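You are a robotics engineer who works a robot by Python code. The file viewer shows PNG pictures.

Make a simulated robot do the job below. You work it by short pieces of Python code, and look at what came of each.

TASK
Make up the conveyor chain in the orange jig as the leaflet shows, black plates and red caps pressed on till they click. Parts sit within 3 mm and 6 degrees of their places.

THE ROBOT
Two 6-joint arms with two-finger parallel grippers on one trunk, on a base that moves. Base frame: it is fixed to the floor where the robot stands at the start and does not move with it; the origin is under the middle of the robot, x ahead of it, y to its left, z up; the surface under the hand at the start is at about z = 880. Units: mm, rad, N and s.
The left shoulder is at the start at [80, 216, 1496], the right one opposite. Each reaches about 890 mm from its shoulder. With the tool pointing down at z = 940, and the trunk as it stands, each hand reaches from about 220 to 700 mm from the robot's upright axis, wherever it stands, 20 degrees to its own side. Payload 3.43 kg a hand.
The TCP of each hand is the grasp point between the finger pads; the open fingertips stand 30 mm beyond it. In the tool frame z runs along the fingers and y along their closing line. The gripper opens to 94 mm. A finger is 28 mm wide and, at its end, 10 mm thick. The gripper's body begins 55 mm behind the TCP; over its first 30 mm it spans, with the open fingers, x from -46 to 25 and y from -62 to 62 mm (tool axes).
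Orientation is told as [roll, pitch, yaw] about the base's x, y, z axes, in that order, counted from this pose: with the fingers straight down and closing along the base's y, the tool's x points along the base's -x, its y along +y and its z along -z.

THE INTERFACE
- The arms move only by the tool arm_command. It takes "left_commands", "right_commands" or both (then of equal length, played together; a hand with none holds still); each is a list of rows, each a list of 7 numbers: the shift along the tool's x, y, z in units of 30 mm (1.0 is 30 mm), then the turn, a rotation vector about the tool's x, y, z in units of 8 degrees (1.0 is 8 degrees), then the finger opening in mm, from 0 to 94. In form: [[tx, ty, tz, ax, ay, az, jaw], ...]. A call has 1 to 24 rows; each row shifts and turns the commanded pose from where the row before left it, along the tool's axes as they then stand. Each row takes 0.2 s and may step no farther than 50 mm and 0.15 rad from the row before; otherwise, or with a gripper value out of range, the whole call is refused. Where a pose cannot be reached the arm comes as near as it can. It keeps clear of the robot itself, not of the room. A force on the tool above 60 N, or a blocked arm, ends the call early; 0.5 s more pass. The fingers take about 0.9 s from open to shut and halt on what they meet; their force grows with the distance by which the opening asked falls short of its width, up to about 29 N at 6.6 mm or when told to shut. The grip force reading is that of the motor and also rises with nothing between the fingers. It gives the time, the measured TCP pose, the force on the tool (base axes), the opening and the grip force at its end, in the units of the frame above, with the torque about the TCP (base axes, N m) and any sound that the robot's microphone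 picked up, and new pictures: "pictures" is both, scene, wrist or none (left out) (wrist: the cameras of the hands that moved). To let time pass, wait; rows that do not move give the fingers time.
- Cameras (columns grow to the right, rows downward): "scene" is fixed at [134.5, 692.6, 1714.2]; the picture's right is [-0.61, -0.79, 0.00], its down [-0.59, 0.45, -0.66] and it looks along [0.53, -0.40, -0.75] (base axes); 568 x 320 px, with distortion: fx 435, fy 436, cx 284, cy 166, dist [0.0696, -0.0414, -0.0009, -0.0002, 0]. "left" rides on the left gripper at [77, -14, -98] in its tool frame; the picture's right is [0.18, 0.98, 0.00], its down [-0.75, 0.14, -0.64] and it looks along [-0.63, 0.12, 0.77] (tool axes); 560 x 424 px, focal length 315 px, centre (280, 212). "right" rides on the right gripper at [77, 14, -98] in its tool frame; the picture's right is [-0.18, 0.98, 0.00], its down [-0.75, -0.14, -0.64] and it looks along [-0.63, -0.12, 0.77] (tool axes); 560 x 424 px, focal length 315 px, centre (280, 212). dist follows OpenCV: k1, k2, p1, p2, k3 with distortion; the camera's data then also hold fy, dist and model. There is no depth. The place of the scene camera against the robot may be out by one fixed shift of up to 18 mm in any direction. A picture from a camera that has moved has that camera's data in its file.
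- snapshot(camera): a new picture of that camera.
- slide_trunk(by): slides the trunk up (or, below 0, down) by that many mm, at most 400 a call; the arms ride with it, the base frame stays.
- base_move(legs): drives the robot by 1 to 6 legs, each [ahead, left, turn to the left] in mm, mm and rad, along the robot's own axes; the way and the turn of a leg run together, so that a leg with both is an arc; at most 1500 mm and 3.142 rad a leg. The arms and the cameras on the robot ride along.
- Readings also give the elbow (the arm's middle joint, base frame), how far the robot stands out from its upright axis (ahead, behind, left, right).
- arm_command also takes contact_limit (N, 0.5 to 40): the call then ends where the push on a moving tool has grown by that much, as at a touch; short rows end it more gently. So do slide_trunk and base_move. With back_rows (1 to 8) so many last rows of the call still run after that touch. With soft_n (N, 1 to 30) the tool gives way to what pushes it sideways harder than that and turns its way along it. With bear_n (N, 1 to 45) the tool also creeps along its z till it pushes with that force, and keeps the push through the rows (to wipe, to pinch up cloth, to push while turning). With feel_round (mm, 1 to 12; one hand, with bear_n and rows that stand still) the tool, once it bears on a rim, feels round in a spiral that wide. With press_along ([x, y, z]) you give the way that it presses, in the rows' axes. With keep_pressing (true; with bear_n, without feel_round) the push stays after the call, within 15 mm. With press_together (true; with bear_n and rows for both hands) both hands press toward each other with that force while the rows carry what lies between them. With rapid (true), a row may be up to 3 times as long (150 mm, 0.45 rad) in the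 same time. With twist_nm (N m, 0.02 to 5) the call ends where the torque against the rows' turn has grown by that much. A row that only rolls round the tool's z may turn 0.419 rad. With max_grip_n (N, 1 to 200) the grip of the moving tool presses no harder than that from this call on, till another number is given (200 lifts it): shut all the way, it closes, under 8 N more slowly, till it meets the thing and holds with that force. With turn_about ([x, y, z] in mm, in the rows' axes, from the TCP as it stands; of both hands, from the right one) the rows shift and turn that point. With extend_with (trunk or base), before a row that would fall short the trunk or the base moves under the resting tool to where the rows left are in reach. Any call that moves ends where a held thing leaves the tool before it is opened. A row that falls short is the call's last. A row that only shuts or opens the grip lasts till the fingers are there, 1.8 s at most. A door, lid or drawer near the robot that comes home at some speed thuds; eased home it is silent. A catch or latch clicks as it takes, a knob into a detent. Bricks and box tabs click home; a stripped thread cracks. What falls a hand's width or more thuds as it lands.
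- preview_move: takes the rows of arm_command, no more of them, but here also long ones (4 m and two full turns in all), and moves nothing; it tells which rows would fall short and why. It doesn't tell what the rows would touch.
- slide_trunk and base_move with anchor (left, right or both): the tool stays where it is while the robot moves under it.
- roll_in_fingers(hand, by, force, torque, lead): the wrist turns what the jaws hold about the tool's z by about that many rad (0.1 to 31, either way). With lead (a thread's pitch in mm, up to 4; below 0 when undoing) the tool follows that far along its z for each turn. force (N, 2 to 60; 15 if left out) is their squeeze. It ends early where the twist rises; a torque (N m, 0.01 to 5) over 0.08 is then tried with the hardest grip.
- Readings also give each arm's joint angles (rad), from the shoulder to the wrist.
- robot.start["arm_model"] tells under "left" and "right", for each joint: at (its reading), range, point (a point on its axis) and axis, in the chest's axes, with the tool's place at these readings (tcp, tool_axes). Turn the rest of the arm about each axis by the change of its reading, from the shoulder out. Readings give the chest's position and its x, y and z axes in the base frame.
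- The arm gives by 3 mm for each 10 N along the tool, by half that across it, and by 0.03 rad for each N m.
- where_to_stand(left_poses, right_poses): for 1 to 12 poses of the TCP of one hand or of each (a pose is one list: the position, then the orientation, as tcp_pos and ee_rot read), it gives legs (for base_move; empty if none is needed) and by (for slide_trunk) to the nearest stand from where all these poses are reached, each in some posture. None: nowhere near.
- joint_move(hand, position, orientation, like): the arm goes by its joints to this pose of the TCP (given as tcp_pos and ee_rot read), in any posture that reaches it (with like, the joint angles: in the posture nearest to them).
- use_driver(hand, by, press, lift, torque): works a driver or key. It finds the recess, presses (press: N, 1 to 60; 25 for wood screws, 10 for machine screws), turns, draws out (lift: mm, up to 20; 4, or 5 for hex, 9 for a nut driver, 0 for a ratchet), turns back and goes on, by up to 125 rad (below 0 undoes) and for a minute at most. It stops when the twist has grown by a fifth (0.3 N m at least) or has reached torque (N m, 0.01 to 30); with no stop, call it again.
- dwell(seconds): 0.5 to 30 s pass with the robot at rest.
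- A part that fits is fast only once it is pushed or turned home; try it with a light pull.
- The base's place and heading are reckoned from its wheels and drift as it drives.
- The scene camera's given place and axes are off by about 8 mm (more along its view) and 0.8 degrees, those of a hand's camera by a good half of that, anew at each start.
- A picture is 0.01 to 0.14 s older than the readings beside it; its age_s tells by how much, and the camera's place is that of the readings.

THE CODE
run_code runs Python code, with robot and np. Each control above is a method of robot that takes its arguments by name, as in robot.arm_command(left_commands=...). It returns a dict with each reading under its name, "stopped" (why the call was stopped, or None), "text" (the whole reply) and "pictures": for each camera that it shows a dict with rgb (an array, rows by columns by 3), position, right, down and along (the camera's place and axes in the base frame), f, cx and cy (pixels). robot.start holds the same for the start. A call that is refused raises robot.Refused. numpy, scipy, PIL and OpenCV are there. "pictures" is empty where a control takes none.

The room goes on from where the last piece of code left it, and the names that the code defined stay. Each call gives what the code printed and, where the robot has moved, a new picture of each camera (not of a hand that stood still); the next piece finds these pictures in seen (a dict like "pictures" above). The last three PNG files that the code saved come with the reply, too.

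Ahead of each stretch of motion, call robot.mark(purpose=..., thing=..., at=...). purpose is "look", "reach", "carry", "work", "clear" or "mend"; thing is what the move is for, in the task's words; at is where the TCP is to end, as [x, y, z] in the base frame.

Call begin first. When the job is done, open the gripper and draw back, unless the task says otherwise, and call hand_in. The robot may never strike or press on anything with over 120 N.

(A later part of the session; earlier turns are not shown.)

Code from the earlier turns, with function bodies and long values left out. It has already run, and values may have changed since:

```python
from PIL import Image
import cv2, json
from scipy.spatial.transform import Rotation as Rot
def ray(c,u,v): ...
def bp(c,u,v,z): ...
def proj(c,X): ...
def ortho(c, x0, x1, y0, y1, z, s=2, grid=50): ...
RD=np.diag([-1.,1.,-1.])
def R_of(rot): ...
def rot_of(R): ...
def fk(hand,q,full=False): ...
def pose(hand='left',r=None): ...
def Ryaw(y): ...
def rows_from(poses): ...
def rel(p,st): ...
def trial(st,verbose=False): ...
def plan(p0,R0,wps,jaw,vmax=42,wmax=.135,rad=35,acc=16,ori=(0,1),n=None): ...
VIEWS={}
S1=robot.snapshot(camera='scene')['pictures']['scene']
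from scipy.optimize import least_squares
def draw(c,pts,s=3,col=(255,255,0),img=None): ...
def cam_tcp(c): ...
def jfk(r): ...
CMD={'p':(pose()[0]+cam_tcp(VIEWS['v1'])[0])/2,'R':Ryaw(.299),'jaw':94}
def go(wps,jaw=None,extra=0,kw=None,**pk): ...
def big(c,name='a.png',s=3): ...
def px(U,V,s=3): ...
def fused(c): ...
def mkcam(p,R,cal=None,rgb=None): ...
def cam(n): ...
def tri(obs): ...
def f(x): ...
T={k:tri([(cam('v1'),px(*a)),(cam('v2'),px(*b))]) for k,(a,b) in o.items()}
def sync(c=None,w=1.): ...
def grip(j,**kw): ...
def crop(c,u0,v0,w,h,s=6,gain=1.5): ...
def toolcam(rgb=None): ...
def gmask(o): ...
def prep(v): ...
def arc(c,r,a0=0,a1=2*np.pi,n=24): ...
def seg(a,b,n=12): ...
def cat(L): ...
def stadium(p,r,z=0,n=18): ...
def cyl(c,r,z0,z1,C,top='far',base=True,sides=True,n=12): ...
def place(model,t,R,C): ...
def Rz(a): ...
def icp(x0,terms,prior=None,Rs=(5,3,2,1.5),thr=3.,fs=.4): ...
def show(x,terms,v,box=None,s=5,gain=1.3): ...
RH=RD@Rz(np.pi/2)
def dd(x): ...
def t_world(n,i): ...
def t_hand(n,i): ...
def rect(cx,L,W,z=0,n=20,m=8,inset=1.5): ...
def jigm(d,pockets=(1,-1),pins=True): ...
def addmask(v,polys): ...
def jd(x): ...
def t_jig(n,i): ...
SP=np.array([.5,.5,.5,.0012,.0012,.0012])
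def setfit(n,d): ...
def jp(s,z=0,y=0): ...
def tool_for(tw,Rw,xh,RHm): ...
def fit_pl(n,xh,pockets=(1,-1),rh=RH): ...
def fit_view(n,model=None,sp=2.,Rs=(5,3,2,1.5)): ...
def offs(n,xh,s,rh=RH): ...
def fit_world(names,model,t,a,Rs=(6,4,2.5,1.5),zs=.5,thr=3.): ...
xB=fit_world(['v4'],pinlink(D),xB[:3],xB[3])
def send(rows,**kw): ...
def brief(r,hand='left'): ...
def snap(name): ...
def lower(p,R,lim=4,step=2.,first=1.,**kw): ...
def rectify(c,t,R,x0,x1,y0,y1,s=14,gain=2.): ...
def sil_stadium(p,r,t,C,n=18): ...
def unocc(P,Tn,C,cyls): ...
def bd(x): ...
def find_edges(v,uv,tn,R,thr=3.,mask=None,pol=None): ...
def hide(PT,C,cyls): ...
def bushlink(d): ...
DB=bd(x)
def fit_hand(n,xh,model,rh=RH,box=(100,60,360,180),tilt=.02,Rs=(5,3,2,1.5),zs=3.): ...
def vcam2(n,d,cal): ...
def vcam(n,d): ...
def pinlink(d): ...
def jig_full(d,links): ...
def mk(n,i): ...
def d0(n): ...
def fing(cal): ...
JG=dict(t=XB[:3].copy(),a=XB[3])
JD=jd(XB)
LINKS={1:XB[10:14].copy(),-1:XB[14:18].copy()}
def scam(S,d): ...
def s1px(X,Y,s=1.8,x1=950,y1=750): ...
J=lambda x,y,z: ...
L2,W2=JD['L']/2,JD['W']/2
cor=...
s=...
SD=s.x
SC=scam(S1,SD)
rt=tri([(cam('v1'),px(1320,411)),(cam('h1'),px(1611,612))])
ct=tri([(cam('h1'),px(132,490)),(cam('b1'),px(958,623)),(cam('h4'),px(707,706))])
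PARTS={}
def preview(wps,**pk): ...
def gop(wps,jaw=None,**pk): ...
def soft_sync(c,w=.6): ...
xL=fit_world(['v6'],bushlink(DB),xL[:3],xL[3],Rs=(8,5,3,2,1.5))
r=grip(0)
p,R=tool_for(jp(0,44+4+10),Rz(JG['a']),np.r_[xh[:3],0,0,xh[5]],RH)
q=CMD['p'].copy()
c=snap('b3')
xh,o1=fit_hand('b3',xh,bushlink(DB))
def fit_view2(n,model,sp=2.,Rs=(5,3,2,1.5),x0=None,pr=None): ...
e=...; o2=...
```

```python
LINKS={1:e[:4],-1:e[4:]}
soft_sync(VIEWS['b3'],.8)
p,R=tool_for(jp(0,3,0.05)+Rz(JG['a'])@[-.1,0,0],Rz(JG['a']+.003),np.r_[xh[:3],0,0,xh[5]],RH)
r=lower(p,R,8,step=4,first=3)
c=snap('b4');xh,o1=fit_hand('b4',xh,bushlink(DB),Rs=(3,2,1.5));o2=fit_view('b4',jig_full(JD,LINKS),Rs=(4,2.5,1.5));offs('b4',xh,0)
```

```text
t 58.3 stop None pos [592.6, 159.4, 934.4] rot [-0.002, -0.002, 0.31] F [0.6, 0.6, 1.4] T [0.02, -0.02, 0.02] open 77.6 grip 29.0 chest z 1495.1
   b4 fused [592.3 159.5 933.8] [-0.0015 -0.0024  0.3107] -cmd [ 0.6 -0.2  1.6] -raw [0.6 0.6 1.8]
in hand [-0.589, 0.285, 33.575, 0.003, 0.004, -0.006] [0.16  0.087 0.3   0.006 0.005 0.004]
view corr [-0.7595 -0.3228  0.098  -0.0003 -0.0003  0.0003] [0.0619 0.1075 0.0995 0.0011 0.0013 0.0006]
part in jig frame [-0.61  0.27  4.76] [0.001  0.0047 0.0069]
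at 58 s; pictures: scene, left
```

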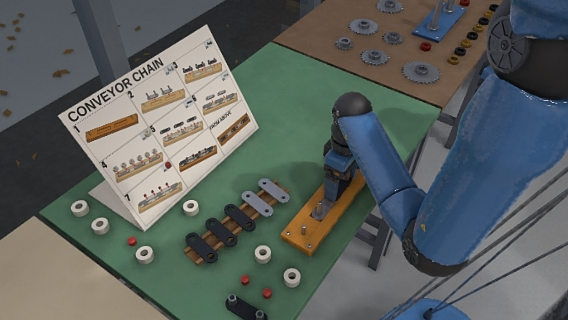

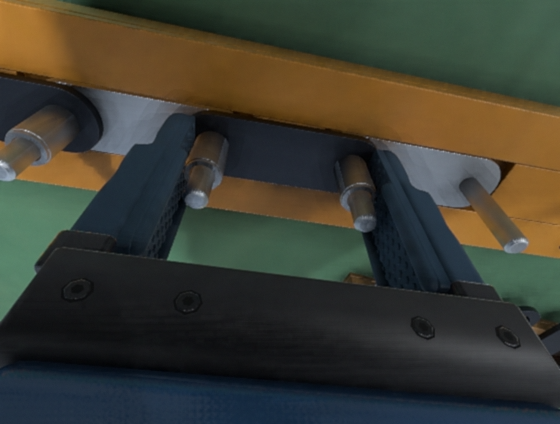

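```python
robot.mark(purpose='clear',thing='second black bush link',at=[592,160,995])
grip(94)
xL=PARTS['l3']+[-1,-1.5,0,0];robot.mark(purpose='reach',thing='third black bush link',at=[float(xL[0]),float(xL[1]),915])
p=CMD['p'].copy()
gop([[p[0],p[1],1000],[545,390,998],[xL[0]+8,xL[1]-12,990],([xL[0],xL[1],953],Ryaw(xL[3]-np.pi/2))],rad=28,ori=('d',50,15),vmax=44)
c=snap('v7');xL=fit_world(['v7'],bushlink(DB),xL[:3],xL[3],Rs=(8,5,3,2,1.5));Image.fromarray(show(xL,fit_world.terms,c,None,3)).save('p1.png')
```

```text
t 59.1 stop None pos [592.1, 159.3, 934.1] rot [0.001, -0.002, 0.311] F [0.3, -1.1, 3.1] T [0.12, 0.05, 0.0] open 93.3 grip 0.1 chest z 1495.5
t 62.6 stop None pos [477.5, 507.2, 952.5] rot [-0.003, -0.005, -1.179] F [0.6, -0.6, 0.8] T [-0.01, -0.03, 0.02] open 93.4 grip 0.0 chest z 1495.5
   v7 fused [478.1 505.7 953.3] [-0.0023 -0.0045 -1.1802] -cmd [1.2 0.7 0.3] -raw [0.8 1.4 0.2]
world [478.118 504.155 881.53    0.379] [0.055 0.071 0.163 0.001]
at 63 s; pictures: scene, left, p1.png
```

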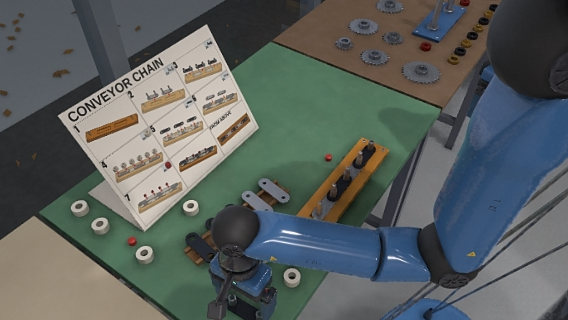

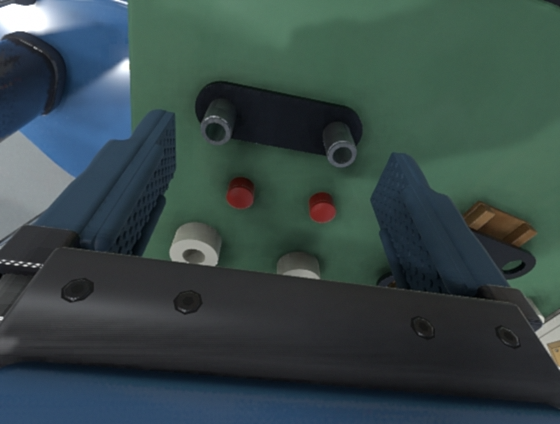

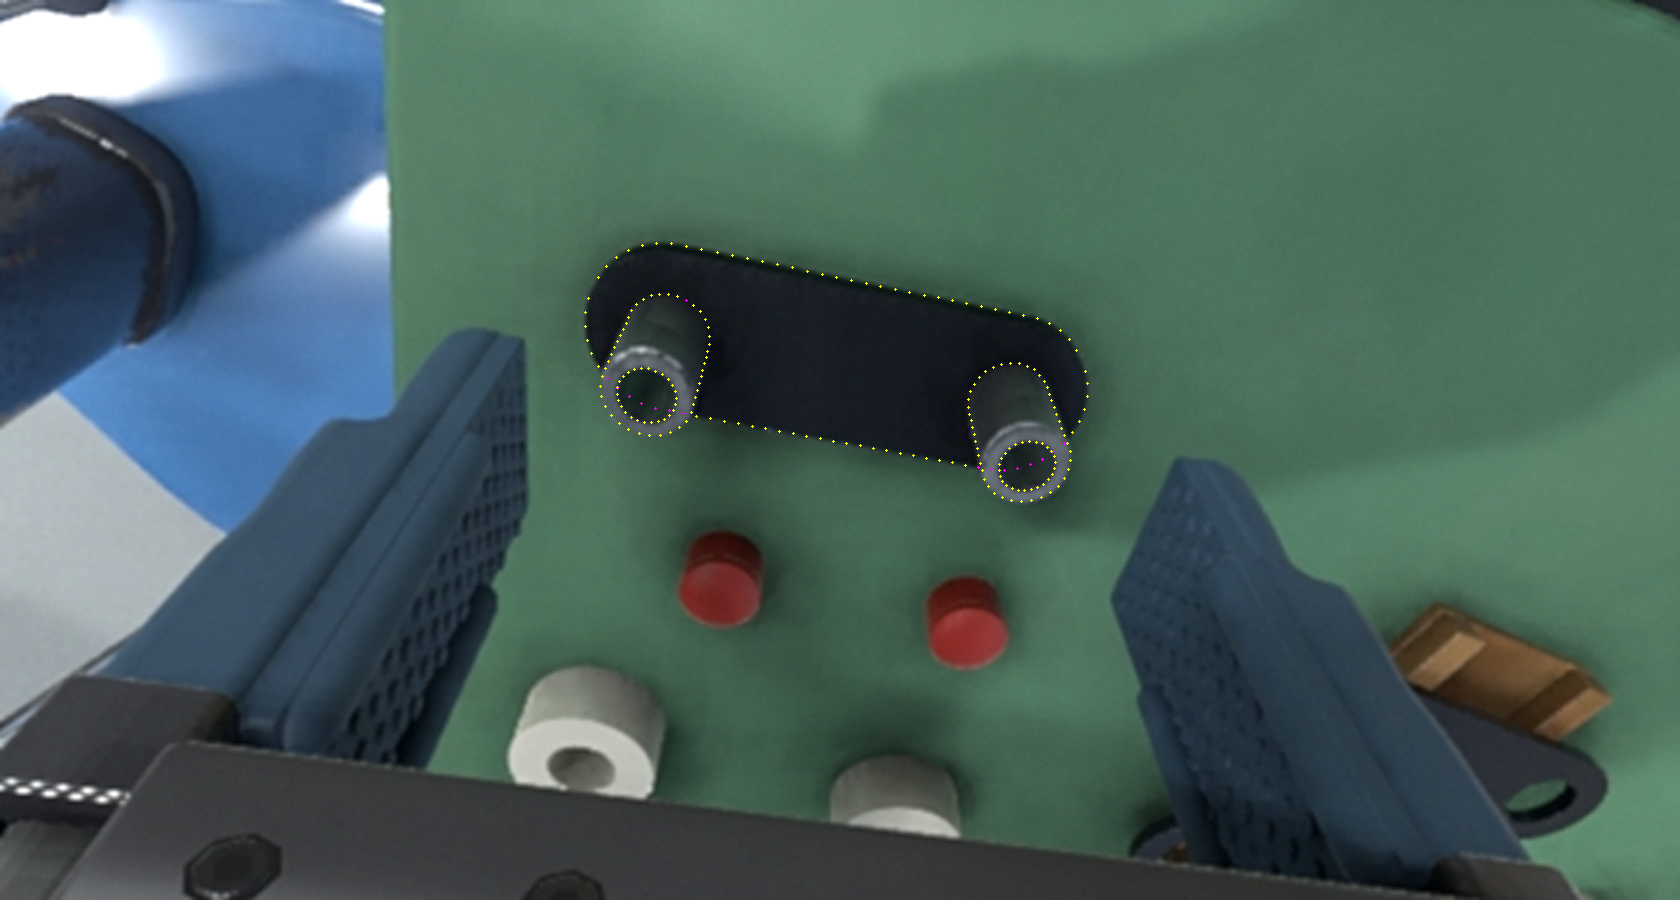

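```python
soft_sync(c)
gop([([xL[0],xL[1],915],Ryaw(xL[3]-np.pi/2))],vmax=18,acc=9)
r=grip(0);assert 75<r['left_opening']<81
c=snap('g5');xh,o1=fit_hand('g5',np.array([0,.3,33.7,0,0,0]),bushlink(DB));soft_sync(c,.4)
p,R=tool_for(jp(2,44+4+10),Rz(JG['a']),np.r_[xh[:3],0,0,xh[5]],RH);print(p)
robot.mark(purpose='carry',thing='third black bush link',at=[float(p[0]),float(p[1]),934])
q=CMD['p'].copy()
gop([[q[0],q[1],975],[535,400,1000],p+[0,0,13],(p,R)],rad=25,ori=('d',28,12),vmax=40,acc=12)
c=snap('b5');xh,o1=fit_hand('b5',xh,bushlink(DB))
e,o2=fit_view2('b5',lambda e:jig_full(JD,{1:e[:4],-1:e[4:]}),x0=np.r_[LINKS[1],LINKS[-1]],pr=np.array([.3,.3,.005,.3]*2));offs('b5',xh,2)
Image.fromarray(o2).save('p2.png')
```

```text
t 63.8 stop None pos [479.0, 504.1, 915.8] rot [-0.004, -0.004, -1.188] F [0.5, -0.1, -0.1] T [-0.04, -0.01, -0.03] open 93.4 grip 0.1 chest z 1495.5
t 65.1 stop None pos [479.2, 504.3, 915.6] rot [-0.002, -0.001, -1.194] F [0.3, 0.6, 0.8] T [-0.04, 0.07, 0.02] open 77.2 grip 28.8 chest z 1495.5
   g5 fused [479.  504.5 915.6] [-0.0004 -0.003  -1.1937] -cmd [0.9 0.4 0.6] -raw [1.3 1.5 0.7]
in hand [0.024, 0.427, 34.179, 0.001, 0.0, -0.002] [0.118 0.082 0.217 0.005 0.004 0.003]
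[553.42170186 281.36451848 987.70836185]
t 68.6 stop None pos [551.5, 282.1, 987.4] rot [0.004, 0.003, 0.312] F [0.3, 0.3, -1.9] T [-0.01, -0.01, -0.01] open 77.2 grip 29.1 chest z 1495.5
   b5 fused [552.  280.8 987.6] [0.0034 0.0016 0.3118] -cmd [-1.4 -0.6 -0.2] -raw [-0.6  0.7  0.4]
in hand [-0.007, 0.34, 34.098, 0.002, 0.003, -0.001] [0.109 0.078 0.197 0.005 0.003 0.003]
view corr [-0.3463  1.1022 -0.4979  0.0001  0.0001 -0.      0.1139 -0.1654 -0.0034 -0.8194 -0.1686 -0.4421  0.0017 -0.2554] [0.147 0.195 0.229 0.002 0.002 0.001 0.165 0.114 0.002 0.248 0.3   0.3   0.005 0.3  ]
part in jig frame [ 1.04  1.55 57.43] [ 0.0051 -0.0015  0.0034]
at 69 s; pictures: scene, left, p2.png
```

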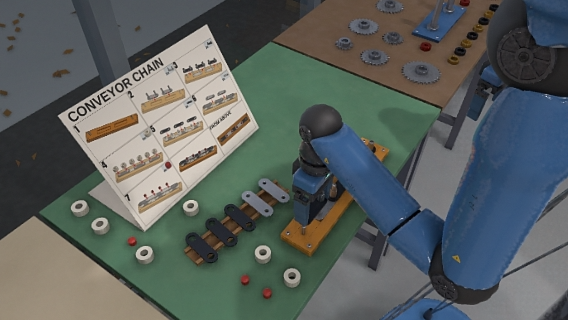

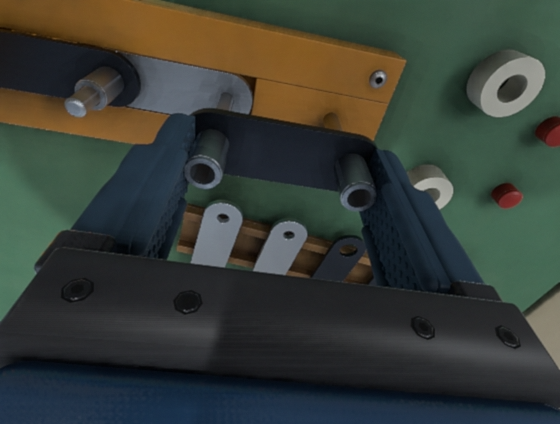

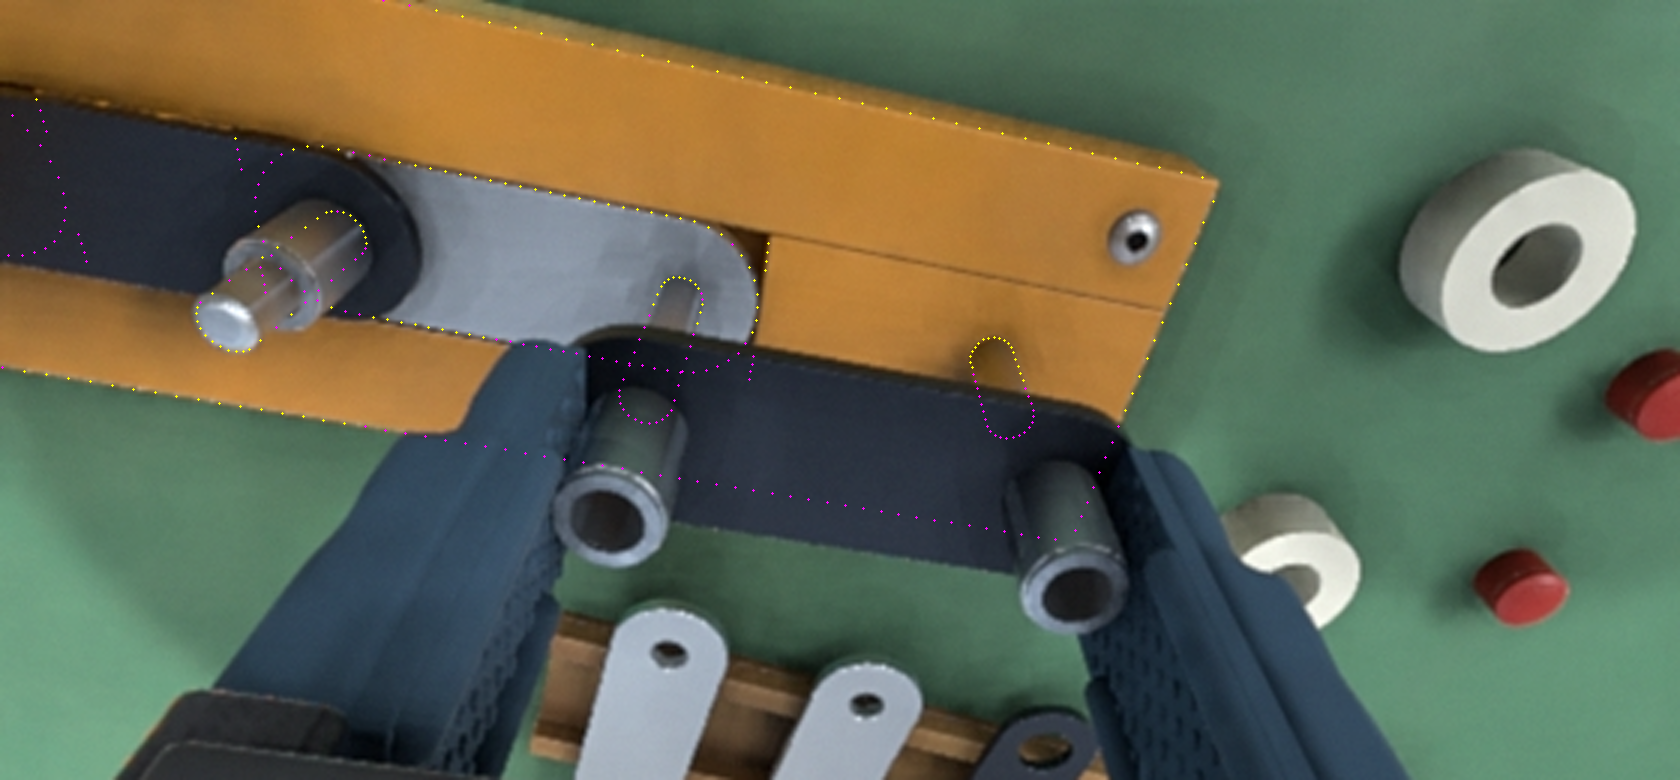

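```python
LINKS[1]=e[:4]
soft_sync(VIEWS['b5'],.7)
p,R=tool_for(jp(2,3,0.0),Rz(JG['a']),np.r_[xh[:3],0,0,xh[5]],RH)
r=lower(p,R,8,step=4,first=3)
c=snap('b6');xh,o1=fit_hand('b6',xh,bushlink(DB),Rs=(3,2,1.5));o2=fit_view('b6',jig_full(JD,LINKS),Rs=(4,2.5,1.5));offs('b6',xh,2)
```

```text
t 72.2 stop stopped in row 14 (left hand): the force on the tool changed by as much as was asked; the commanded pose now lies on the row's line, as far along as the tool got pos [553.5, 280.1, 934.6] rot [0.005, -0.001, 0.306] F [1.0, 2.6, -1.7] T [0.06, -0.01, -0.06] open 77.2 grip 28.7 chest z 1495.2
   >> stopped in row 14 (left hand): the force on the tool changed by as much as was asked; the commanded pose now lies on the row's line, as far along as the tool got
   b6 fused [553.4 280.3 934.8] [ 0.0035 -0.0016  0.3074] -cmd [0.4 0.3 0.1] -raw [-0.1  0.2  0.2]
in hand [-0.032, 0.337, 34.069, 0.002, 0.005, -0.002] [0.144 0.083 0.275 0.005 0.005 0.003]
view corr [-0.3947  0.6236 -0.2004 -0.0001 -0.      0.0002] [0.0753 0.116  0.1263 0.0012 0.0014 0.0008]
part in jig frame [-0.31  0.38  4.97] [ 0.003  -0.0019 -0.0003]
at 72 s; pictures: scene, left
```

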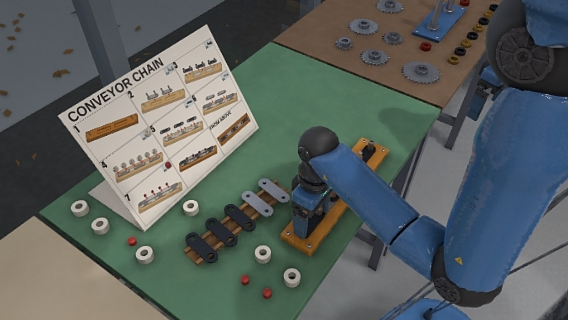

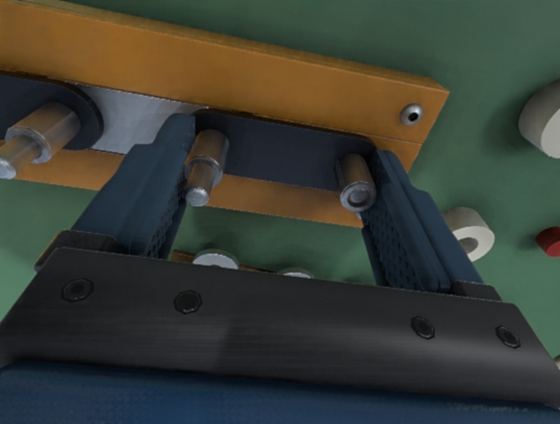

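```python
DB['t']=4.7
def roller(d): return lambda C:cat([cyl(np.zeros(2),d['r'],-d['h'],0,C,top='all',n=20),arc([0,0,0],d['ri'],n=28)])
obs=[('v1','rB'),('h1','rB'),('b5','rA'),('v3','rC'),('g1','rC'),('v7','rA'),('v6','rD')];idx=dict(rA=4,rB=6,rC=8,rD=10)
def mkr(n,k):
    c=cam(n);i=idx[k];return VIEWS[n],lambda x:(c,*place(roller(dict(r=x[0],ri=x[1],h=x[2])),np.r_[x[i:i+2],x[3]],np.eye(3),c['position']))
terms=[mkr(*o) for o in obs]
x=icp(np.r_[17.5,8,18,894.5,PARTS['rA'][:2],PARTS['rB'][:2],PARTS['rC'][:2],PARTS['rD'][:2]],terms,Rs=(8,6,4,2.5,2));print(x.round(2),icp.sd.round(2))
DR=dict(r=x[0],ri=x[1],h=x[2]);ZR=x[3]
for k,i in idx.items(): PARTS[k]=np.r_[x[i:i+2],ZR]
Image.fromarray(np.hstack([show(x,terms,VIEWS['b5'],(450,35,110,100),7),show(x,terms,VIEWS['v3'],(445,115,110,100),7)])).save('p1.png')
def pv(p,R,via=None):
    A=[(CMD['p'],CMD['R'],94),(CMD['p']*[1,1,0]+[0,0,990],CMD['R'],94),(np.r_[p[:2],980],R,94),(np.array(p),R,94)]
    return robot.preview_move(left_commands=rows_from(A))['text'][:260]
for k in('rA','rB','rC','rD'): print(k,pv(np.r_[PARTS[k][:2],910],Ryaw(.31)))
for t in(.06,.1,.14): print(t,pv(np.r_[PARTS['rA'][:2],911],Rz(.31)@Rot.from_rotvec([0,t,0]).as_matrix()@RD))
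```

```text
[ 16.9    7.73  17.34 896.56 478.2  392.95 558.25 409.03 759.27 470.43 705.95 608.13] [0.03 0.05 0.13 0.09 0.05 0.08 0.06 0.12 0.05 0.13 0.15 0.07]
rA left hand would fall short: row 3 (row 3: the arm would meet the robot's body; short by 70.0 mm and 0.0 rad; the last pose is in reach with the trunk moved by -100.0 mm; with extend_with the robot looks for a place from which the rows are in reach)
rB every row is in reach
rC every row is in reach
rD every row is in reach
0.06 every row is in reach
0.1 every row is in reach
0.14 every row is in reach
at 72 s; pictures: scene, p1.png
```

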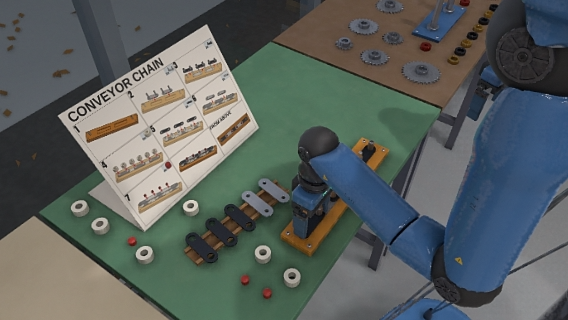

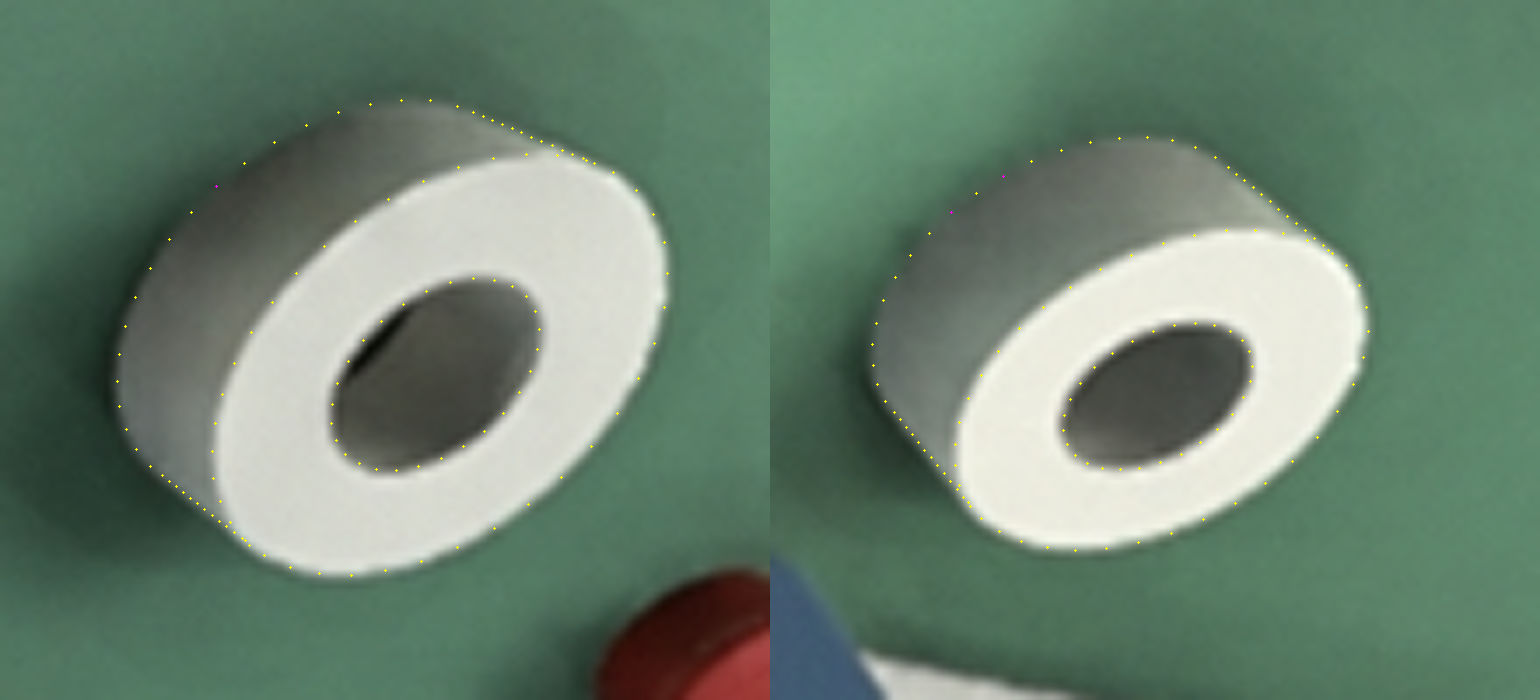

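```python
DR=dict(r=16.95,ri=7.75,h=19.);YJ=JG['a']-np.pi/2
CMD['R']=Ryaw(rot_of(CMD['R'])[2])
robot.mark(purpose='clear',thing='third black bush link',at=[553,280,985])
grip(90)
def to_grasp(tgt,R,zc,jaw,jaw0=None,via=(),vmax=42,hold=45):
    p=CMD['p'].copy();j0=CMD['jaw'] if jaw0 is None else jaw0
    wps=[[p[0],p[1],zc],*via,[tgt[0],tgt[1],max(min(zc,tgt[2]+75),tgt[2]+45)],(tgt,R)]
    assert preview(wps,rad=25,ori=('d',hold,45),vmax=vmax,acc=11),'reach'
    A=plan(CMD['p'],CMD['R'],wps,0,rad=25,ori=('d',hold,45),vmax=vmax,acc=11)
    B=[];out=False
    for q,Q,_ in A:
        out=out or q[2]>p[2]+hold-8 or np.linalg.norm(q[:2]-p[:2])>25;B.append((q,Q,jaw if out else j0))
    r=send(rows_from(B));CMD['p'],CMD['R'],CMD['jaw']=B[-1];assert not r['stopped'];return r
def carry(p,R,zc,via=(),vmax=42,top=14):
    q=CMD['p'].copy()
    return gop([[q[0],q[1],min(zc,q[2]+85)],*via,np.r_[p[:2],max(zc,p[2]+top)],(p,R)],rad=25,ori=('d',28,12),vmax=vmax,acc=11)
def scene_model(rollers=(),plates=(),greys=(),caps=()):
    def f(C):
        d=JD;p=d['p']
        cy=[(s*p,0,7.5,0,29.2) for s in np.arange(-2.5,3)]+[(s*p,0,4.35,0,44) for s in(-1.5,-.5,.5,1.5)]+[(s*p,0,17,4.7,24.2) for s in rollers]
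        cy+=[((s+e)*p,0,15,24,29.2) for s in plates for e in np.linspace(-.5,.5,6)]+[((s+e)*p,0,15,29,34) for s in greys for e in np.linspace(-.5,.5,6)]+[(s*p,0,7.5,34,46.5) for s in caps]
        L=[hide(rect(0,d['L'],d['W'],0,110,24),C,cy)]
        for s in(-1.5,-.5,.5,1.5):
            if s not in caps: L.append(cyl(np.array([s*p,-.2]),4.35,36,43.3,C,base=False))
        for s in(-2.5,2.5): L.append(arc([s*p,0,29.2],4.7,n=16))
        for s in(-2,0,2):
            P,Tn=sil_stadium(p,14.85,4.7,C-[s*p,0,4.7]);L.append(hide((P+[s*p,0,4.7],Tn),C,cy))
        return cat(L)
    return f
ROL=[]
def rh_for(R): return R.T@Rz(JG['a'])
def pick_roller(k,R,zc,via=(),z=910.5):
    t=np.r_[PARTS[k][:2],z-30]-R[:,2]*30*0;t[2]=z
    t[:2]=PARTS[k][:2]-R[:2,2]*22
    robot.mark(purpose='reach',thing='roller',at=[float(a) for a in t])
    to_grasp(t,R,zc,52,via=via)
    r=grip(0);assert 30<r['left_opening']<36
    c=snap('g'+k);p,Q=fused(c);rh=rh_for(CMD['R'])
    x0=np.r_[Q.T@(np.r_[PARTS[k][:2],896]-p),0,0,0];x0[1]=.3
    xh,o=fit_hand('g'+k,x0,roller(DR),rh=rh,box=(200,100,160,150),zs=.6,tilt=.005);xh[5]=0;soft_sync(c,.4)
    return xh,rh,o
def hover_roller(k,s,xh,rh,zc,via=()):
    top=(44 if abs(s)<2 else 29.2)+19.4+8
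    R=Rz(JG['a'])@rh.T;p=jp(s,top)-R@xh[:3]
    robot.mark(purpose='carry',thing='roller',at=[float(a) for a in jp(s,24.1)-R@xh[:3]])
    carry(p,R,zc,via=via)
    c=snap('h'+k);xh,o1=fit_hand('h'+k,xh,roller(DR),rh=rh,box=(200,100,160,150),zs=.4,tilt=.01);xh[5]=0
    o2=fit_view('h'+k,scene_model(ROL));offs('h'+k,xh,s,rh);return xh,o1,o2
xh,rh,o0=pick_roller('rB',Ryaw(YJ),985)
xh,o1,o2=hover_roller('rB',2.5,xh,rh,975)
Image.fromarray(np.hstack([o0,o1])).save('p1.png');Image.fromarray(o2).save('p2.png')
```

```text
t 72.9 stop None pos [552.0, 277.9, 934.7] rot [0.005, -0.001, 0.306] F [-0.6, 0.3, -0.4] T [-0.05, -0.02, 0.01] open 89.7 grip 0.1 chest z 1496.0
t 75.4 stop None pos [558.2, 409.6, 910.3] rot [-0.002, 0.001, 0.308] F [-0.6, 0.1, -0.7] T [0.0, 0.03, 0.0] open 51.5 grip 0.1 chest z 1496.0
t 76.1 stop None pos [558.3, 409.6, 910.4] rot [-0.002, 0.001, 0.308] F [0.3, 0.4, 0.3] T [-0.05, -0.01, -0.03] open 32.6 grip 29.5 chest z 1496.0
   grB fused [557.8 408.7 911.2] [-0.0013  0.0018  0.3081] -cmd [-0.4 -0.3  0.7] -raw [-1.  -0.5  0.1]
in hand [-0.417, 0.262, 15.548, -0.0, 0.0, 383.09] [0.262 0.101 0.395 0.005 0.005 1.009]
t 78.3 stop None pos [542.4, 312.5, 967.7] rot [-0.002, 0.001, 0.308] F [-0.4, 0.5, 0.4] T [-0.01, 0.03, 0.01] open 32.6 grip 28.8 chest z 1496.0
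   hrB fused [542.8 311.5 968.2] [-0.0024  0.0007  0.3084] -cmd [-0.4 -0.3  0.5] -raw [-1.1 -0.4  0.7]
in hand [-0.417, 0.262, 15.548, -0.0, 0.0, 0.0] [    0.201     0.09      0.298     0.008     0.009 24503.16 ]
view corr [-0.204   1.6626 -0.7613  0.0001  0.0007  0.0009] [0.111  0.1101 0.1651 0.0013 0.0015 0.0009]
part in jig frame [ 1.45  0.18 56.35] [ 0.0013  0.0021 -0.0005]
at 78 s; pictures: scene, left, p1.png, p2.png
```

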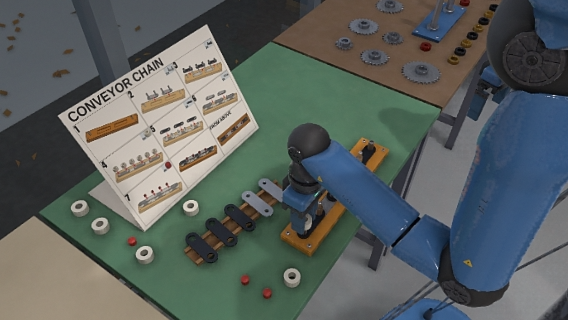

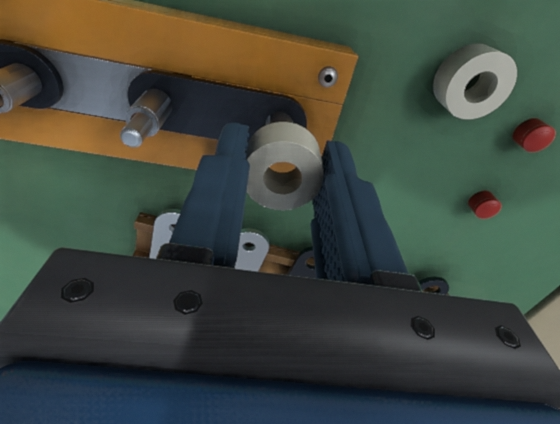

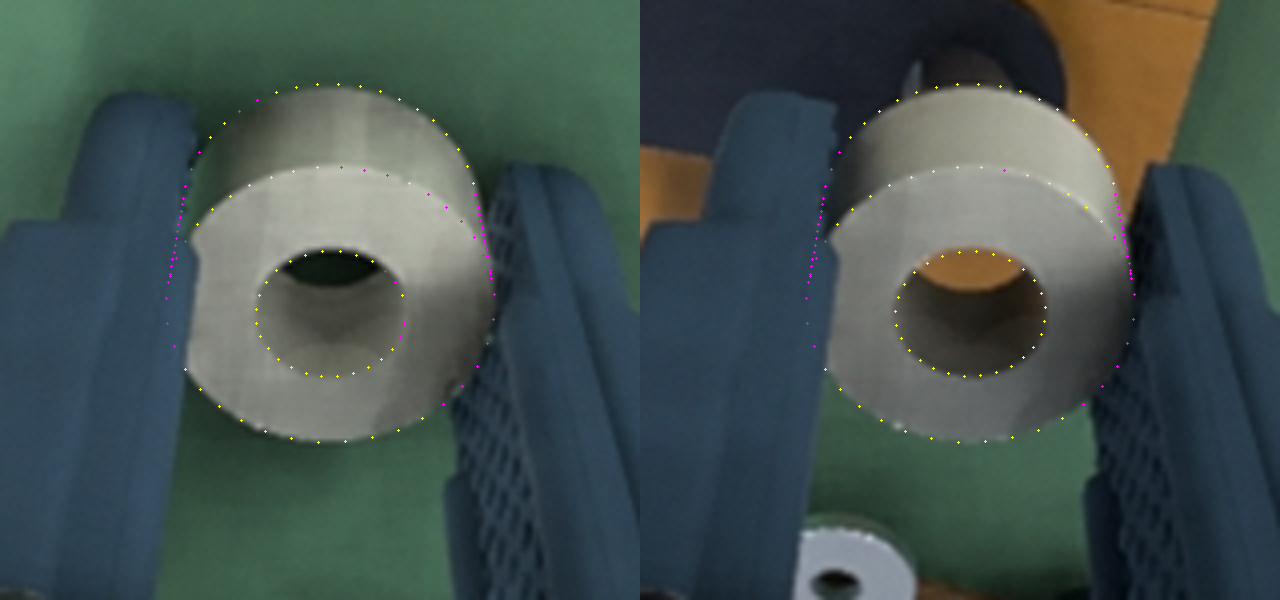

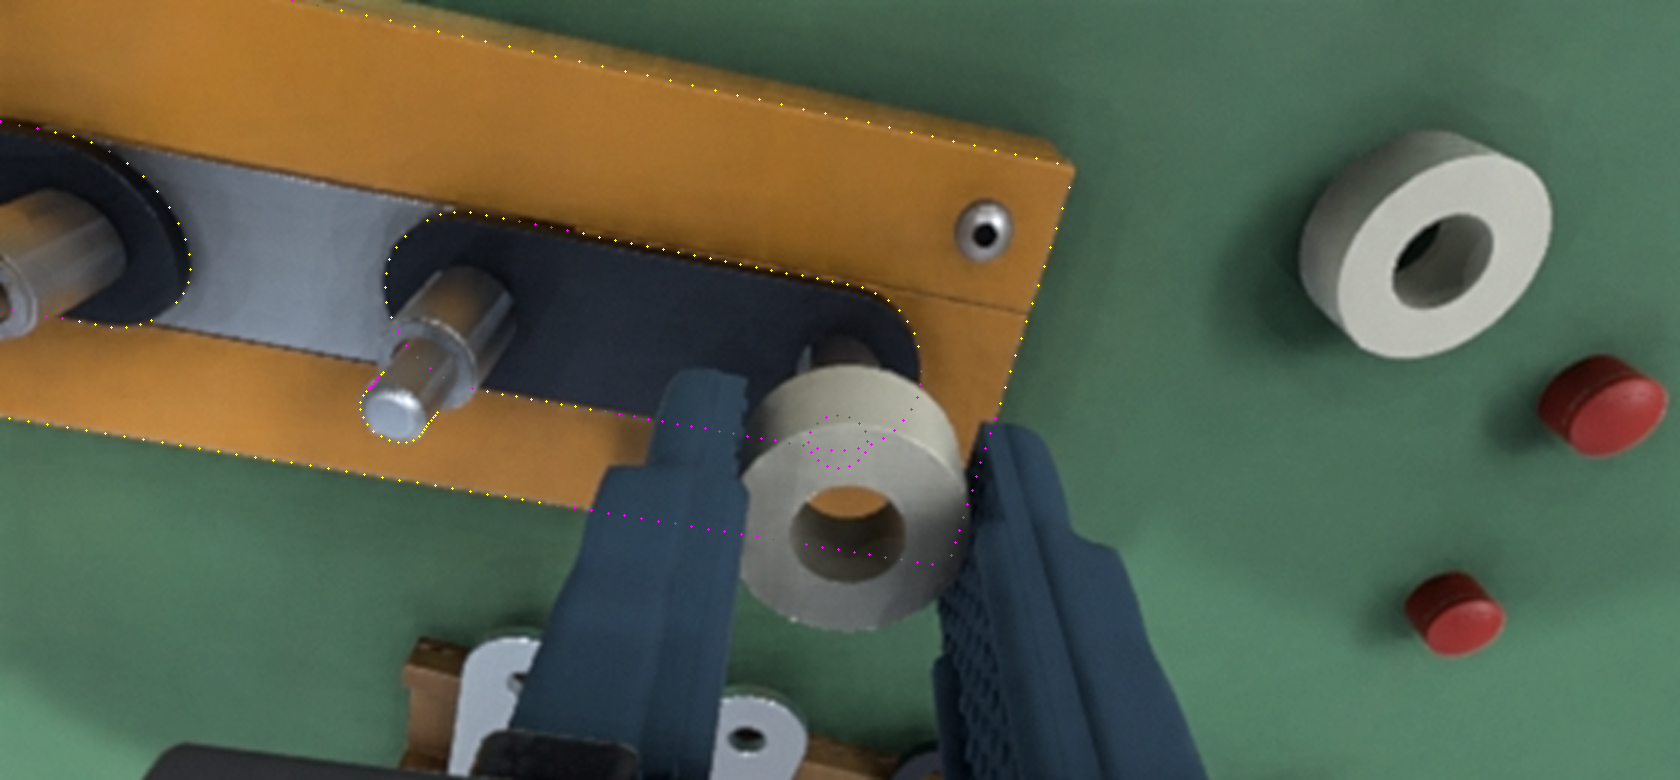

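```python
def fit_hand(n,xh,model,rh=RH,box=(100,60,360,180),tilt=.02,Rs=(5,3,2,1.5),zs=3.,ys=.2):
    v=VIEWS[n];v.pop('mask',None);c=toolcam();z0=xh[2]
    terms=[(v,lambda x:(c,*place(model,x[:3],Rot.from_rotvec(x[3:6]).as_matrix()@rh,c['position'])))]
    xh=icp(xh,terms,prior=lambda x:np.r_[x[3:5]/tilt,(x[2]-z0)/zs,x[5]/ys],Rs=Rs);print('in hand',[round(float(a),3) for a in xh],icp.sd.round(3))
    o=show(xh,terms,v,box,4)
    P,_=place(model,xh[:3],Rot.from_rotvec(xh[3:]).as_matrix()@rh,c['position'])
    m=np.zeros((424,560),np.uint8);cv2.fillConvexPoly(m,cv2.convexHull(np.round(proj(c,P)).astype(np.int32)),1)
    v['mask']=cv2.dilate(m,np.ones((7,7),np.uint8))|gmask(v['open'])
    return xh,o
c=toolcam();keep=VIEWS['hrB'].pop('mask')
terms=[(VIEWS[n],lambda x:(c,*place(roller(dict(r=x[3],ri=x[4],h=x[5])),x[:3],rh,c['position']))) for n in('grB','hrB')];VIEWS['grB'].pop('mask',None)
x=icp(np.r_[xh[:3],17,7.9,19],terms,prior=lambda x:np.r_[(x[2]-15.2)/.5]);print(x.round(2),icp.sd.round(2));DR=dict(r=x[3],ri=x[4],h=x[5])
Image.fromarray(show(x,terms,VIEWS['hrB'],(230,105,110,115),9)).save('p1.png')
xh=np.r_[x[:3],0,0,0];VIEWS['hrB']['mask']=keep;offs('hrB',xh,2.5,rh)
def lower_roller(k,s,xh,rh,off=(0,0)):
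    soft_sync(VIEWS['h'+k],.8)
    R=Rz(JG['a'])@rh.T;p=jp(s,4.7+19-1.2,off[1])+Rz(JG['a'])@[off[0],0,0]-R@xh[:3]
    r=lower(p,R,7,step=4,first=2.5)
    c=snap('d'+k);xh,o1=fit_hand('d'+k,xh,roller(DR),rh=rh,box=(200,100,160,150),zs=.4,tilt=.01,ys=.001,Rs=(3,2,1.5))
    o2=fit_view('d'+k,scene_model(ROL));offs('d'+k,xh,s,rh);return xh,o1,o2
xh,o1,o2=lower_roller('rB',2.5,xh,rh,(0,.1))
```

```text
[-0.02  0.31 15.2  16.99  7.88 17.52] [0.33 0.08 0.5  0.09 0.06 0.25]
part in jig frame [ 1.5   0.57 56.7 ] [ 0.0013  0.0021 -0.0005]
t 79.9 stop stopped in row 5 (left hand): the force on the tool changed by as much as was asked; the commanded pose now lies on the row's line, as far along as the tool got pos [544.7, 310.6, 956.9] rot [-0.002, 0.002, 0.308] F [0.4, -0.5, -0.3] T [0.0, 0.01, -0.02] open 32.6 grip 29.0 chest z 1496.0
   >> stopped in row 5 (left hand): the force on the tool changed by as much as was asked; the commanded pose now lies on the row's line, as far along as the tool got
   drB fused [544.9 309.8 956.8] [-0.0011  0.0011  0.3076] -cmd [ 0.2  0.2 -0.3] -raw [ 0.2 -0.8 -0.1]
in hand [0.09, 0.273, 15.049, 0.002, 0.003, 0.0] [0.165 0.081 0.265 0.007 0.006 0.001]
view corr [-0.6833  1.8801 -0.5204 -0.0012  0.0006  0.0019] [0.0991 0.0929 0.1565 0.0012 0.0015 0.0009]
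part in jig frame [-0.44 -0.41 45.73] [ 0.0046  0.0038 -0.0003]
at 80 s; pictures: scene, left, p1.png
```

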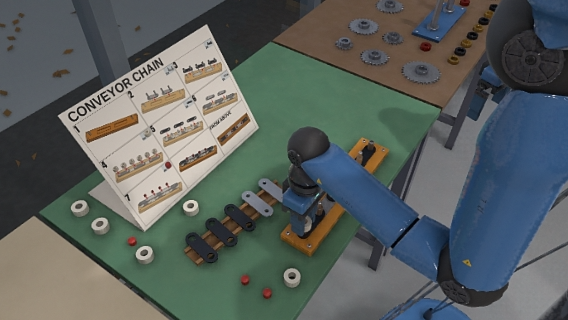

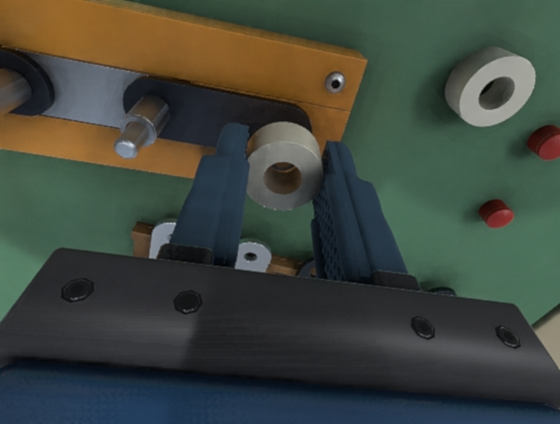

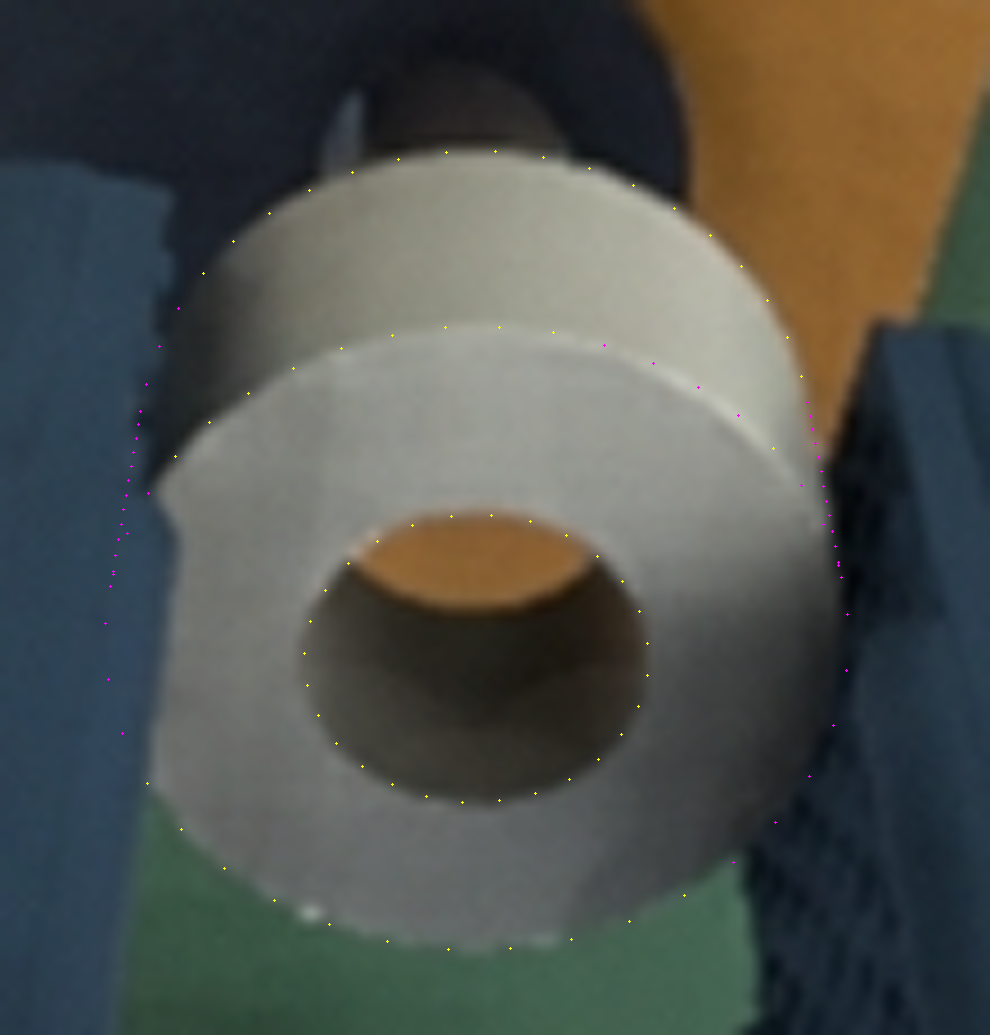

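```python
v=VIEWS['drB'];c=cam('drB')
o=crop(v,230,105,110,115,9,2.2)
def dots(o,c,P,box,s,col):
    for q in proj(c,P): cv2.circle(o,(int((q[0]-box[0]+.5)*s),int((q[1]-box[1]+.5)*s)),1,col,-1)
for r_,z_,col in((4.7,29.2,(255,255,0)),(6.7,29.2,(0,255,255)),(7.45,28.4,(0,255,0))): dots(o,c,arc(jp(2.5,z_),r_,n=40)[0],(230,105),9,col)
Image.fromarray(np.hstack([o,crop(v,230,105,110,115,9,2.2)])).save('p1.png');Image.fromarray(o2).save('p2.png')
def roller(d):
    def f(C):
        a=np.arctan2(C[1],C[0])+np.pi
        return cat([cyl(np.zeros(2),d['r'],-d['h'],0,C,top='all',n=20),arc([0,0,0],d['ri'],n=28),arc([0,0,-d['h']],d['ri'],a-.6,a+.6,n=8)])
    return f
c=toolcam();VIEWS['hrB'].pop('mask')
terms=[(VIEWS[n],lambda x:(c,*place(roller(dict(r=x[3],ri=x[4],h=x[5])),x[:3],rh,c['position']))) for n in('grB','hrB')]
x=icp(np.r_[xh[:3],17,7.9,17.6],terms,prior=lambda x:np.r_[(x[2]-15.2)/.5]);print(x.round(2),icp.sd.round(2))
```

```text
[-0.02  0.31 15.2  17.    7.88 17.47] [0.33 0.08 0.5  0.09 0.06 0.2 ]
at 80 s; pictures: p1.png, p2.png
```

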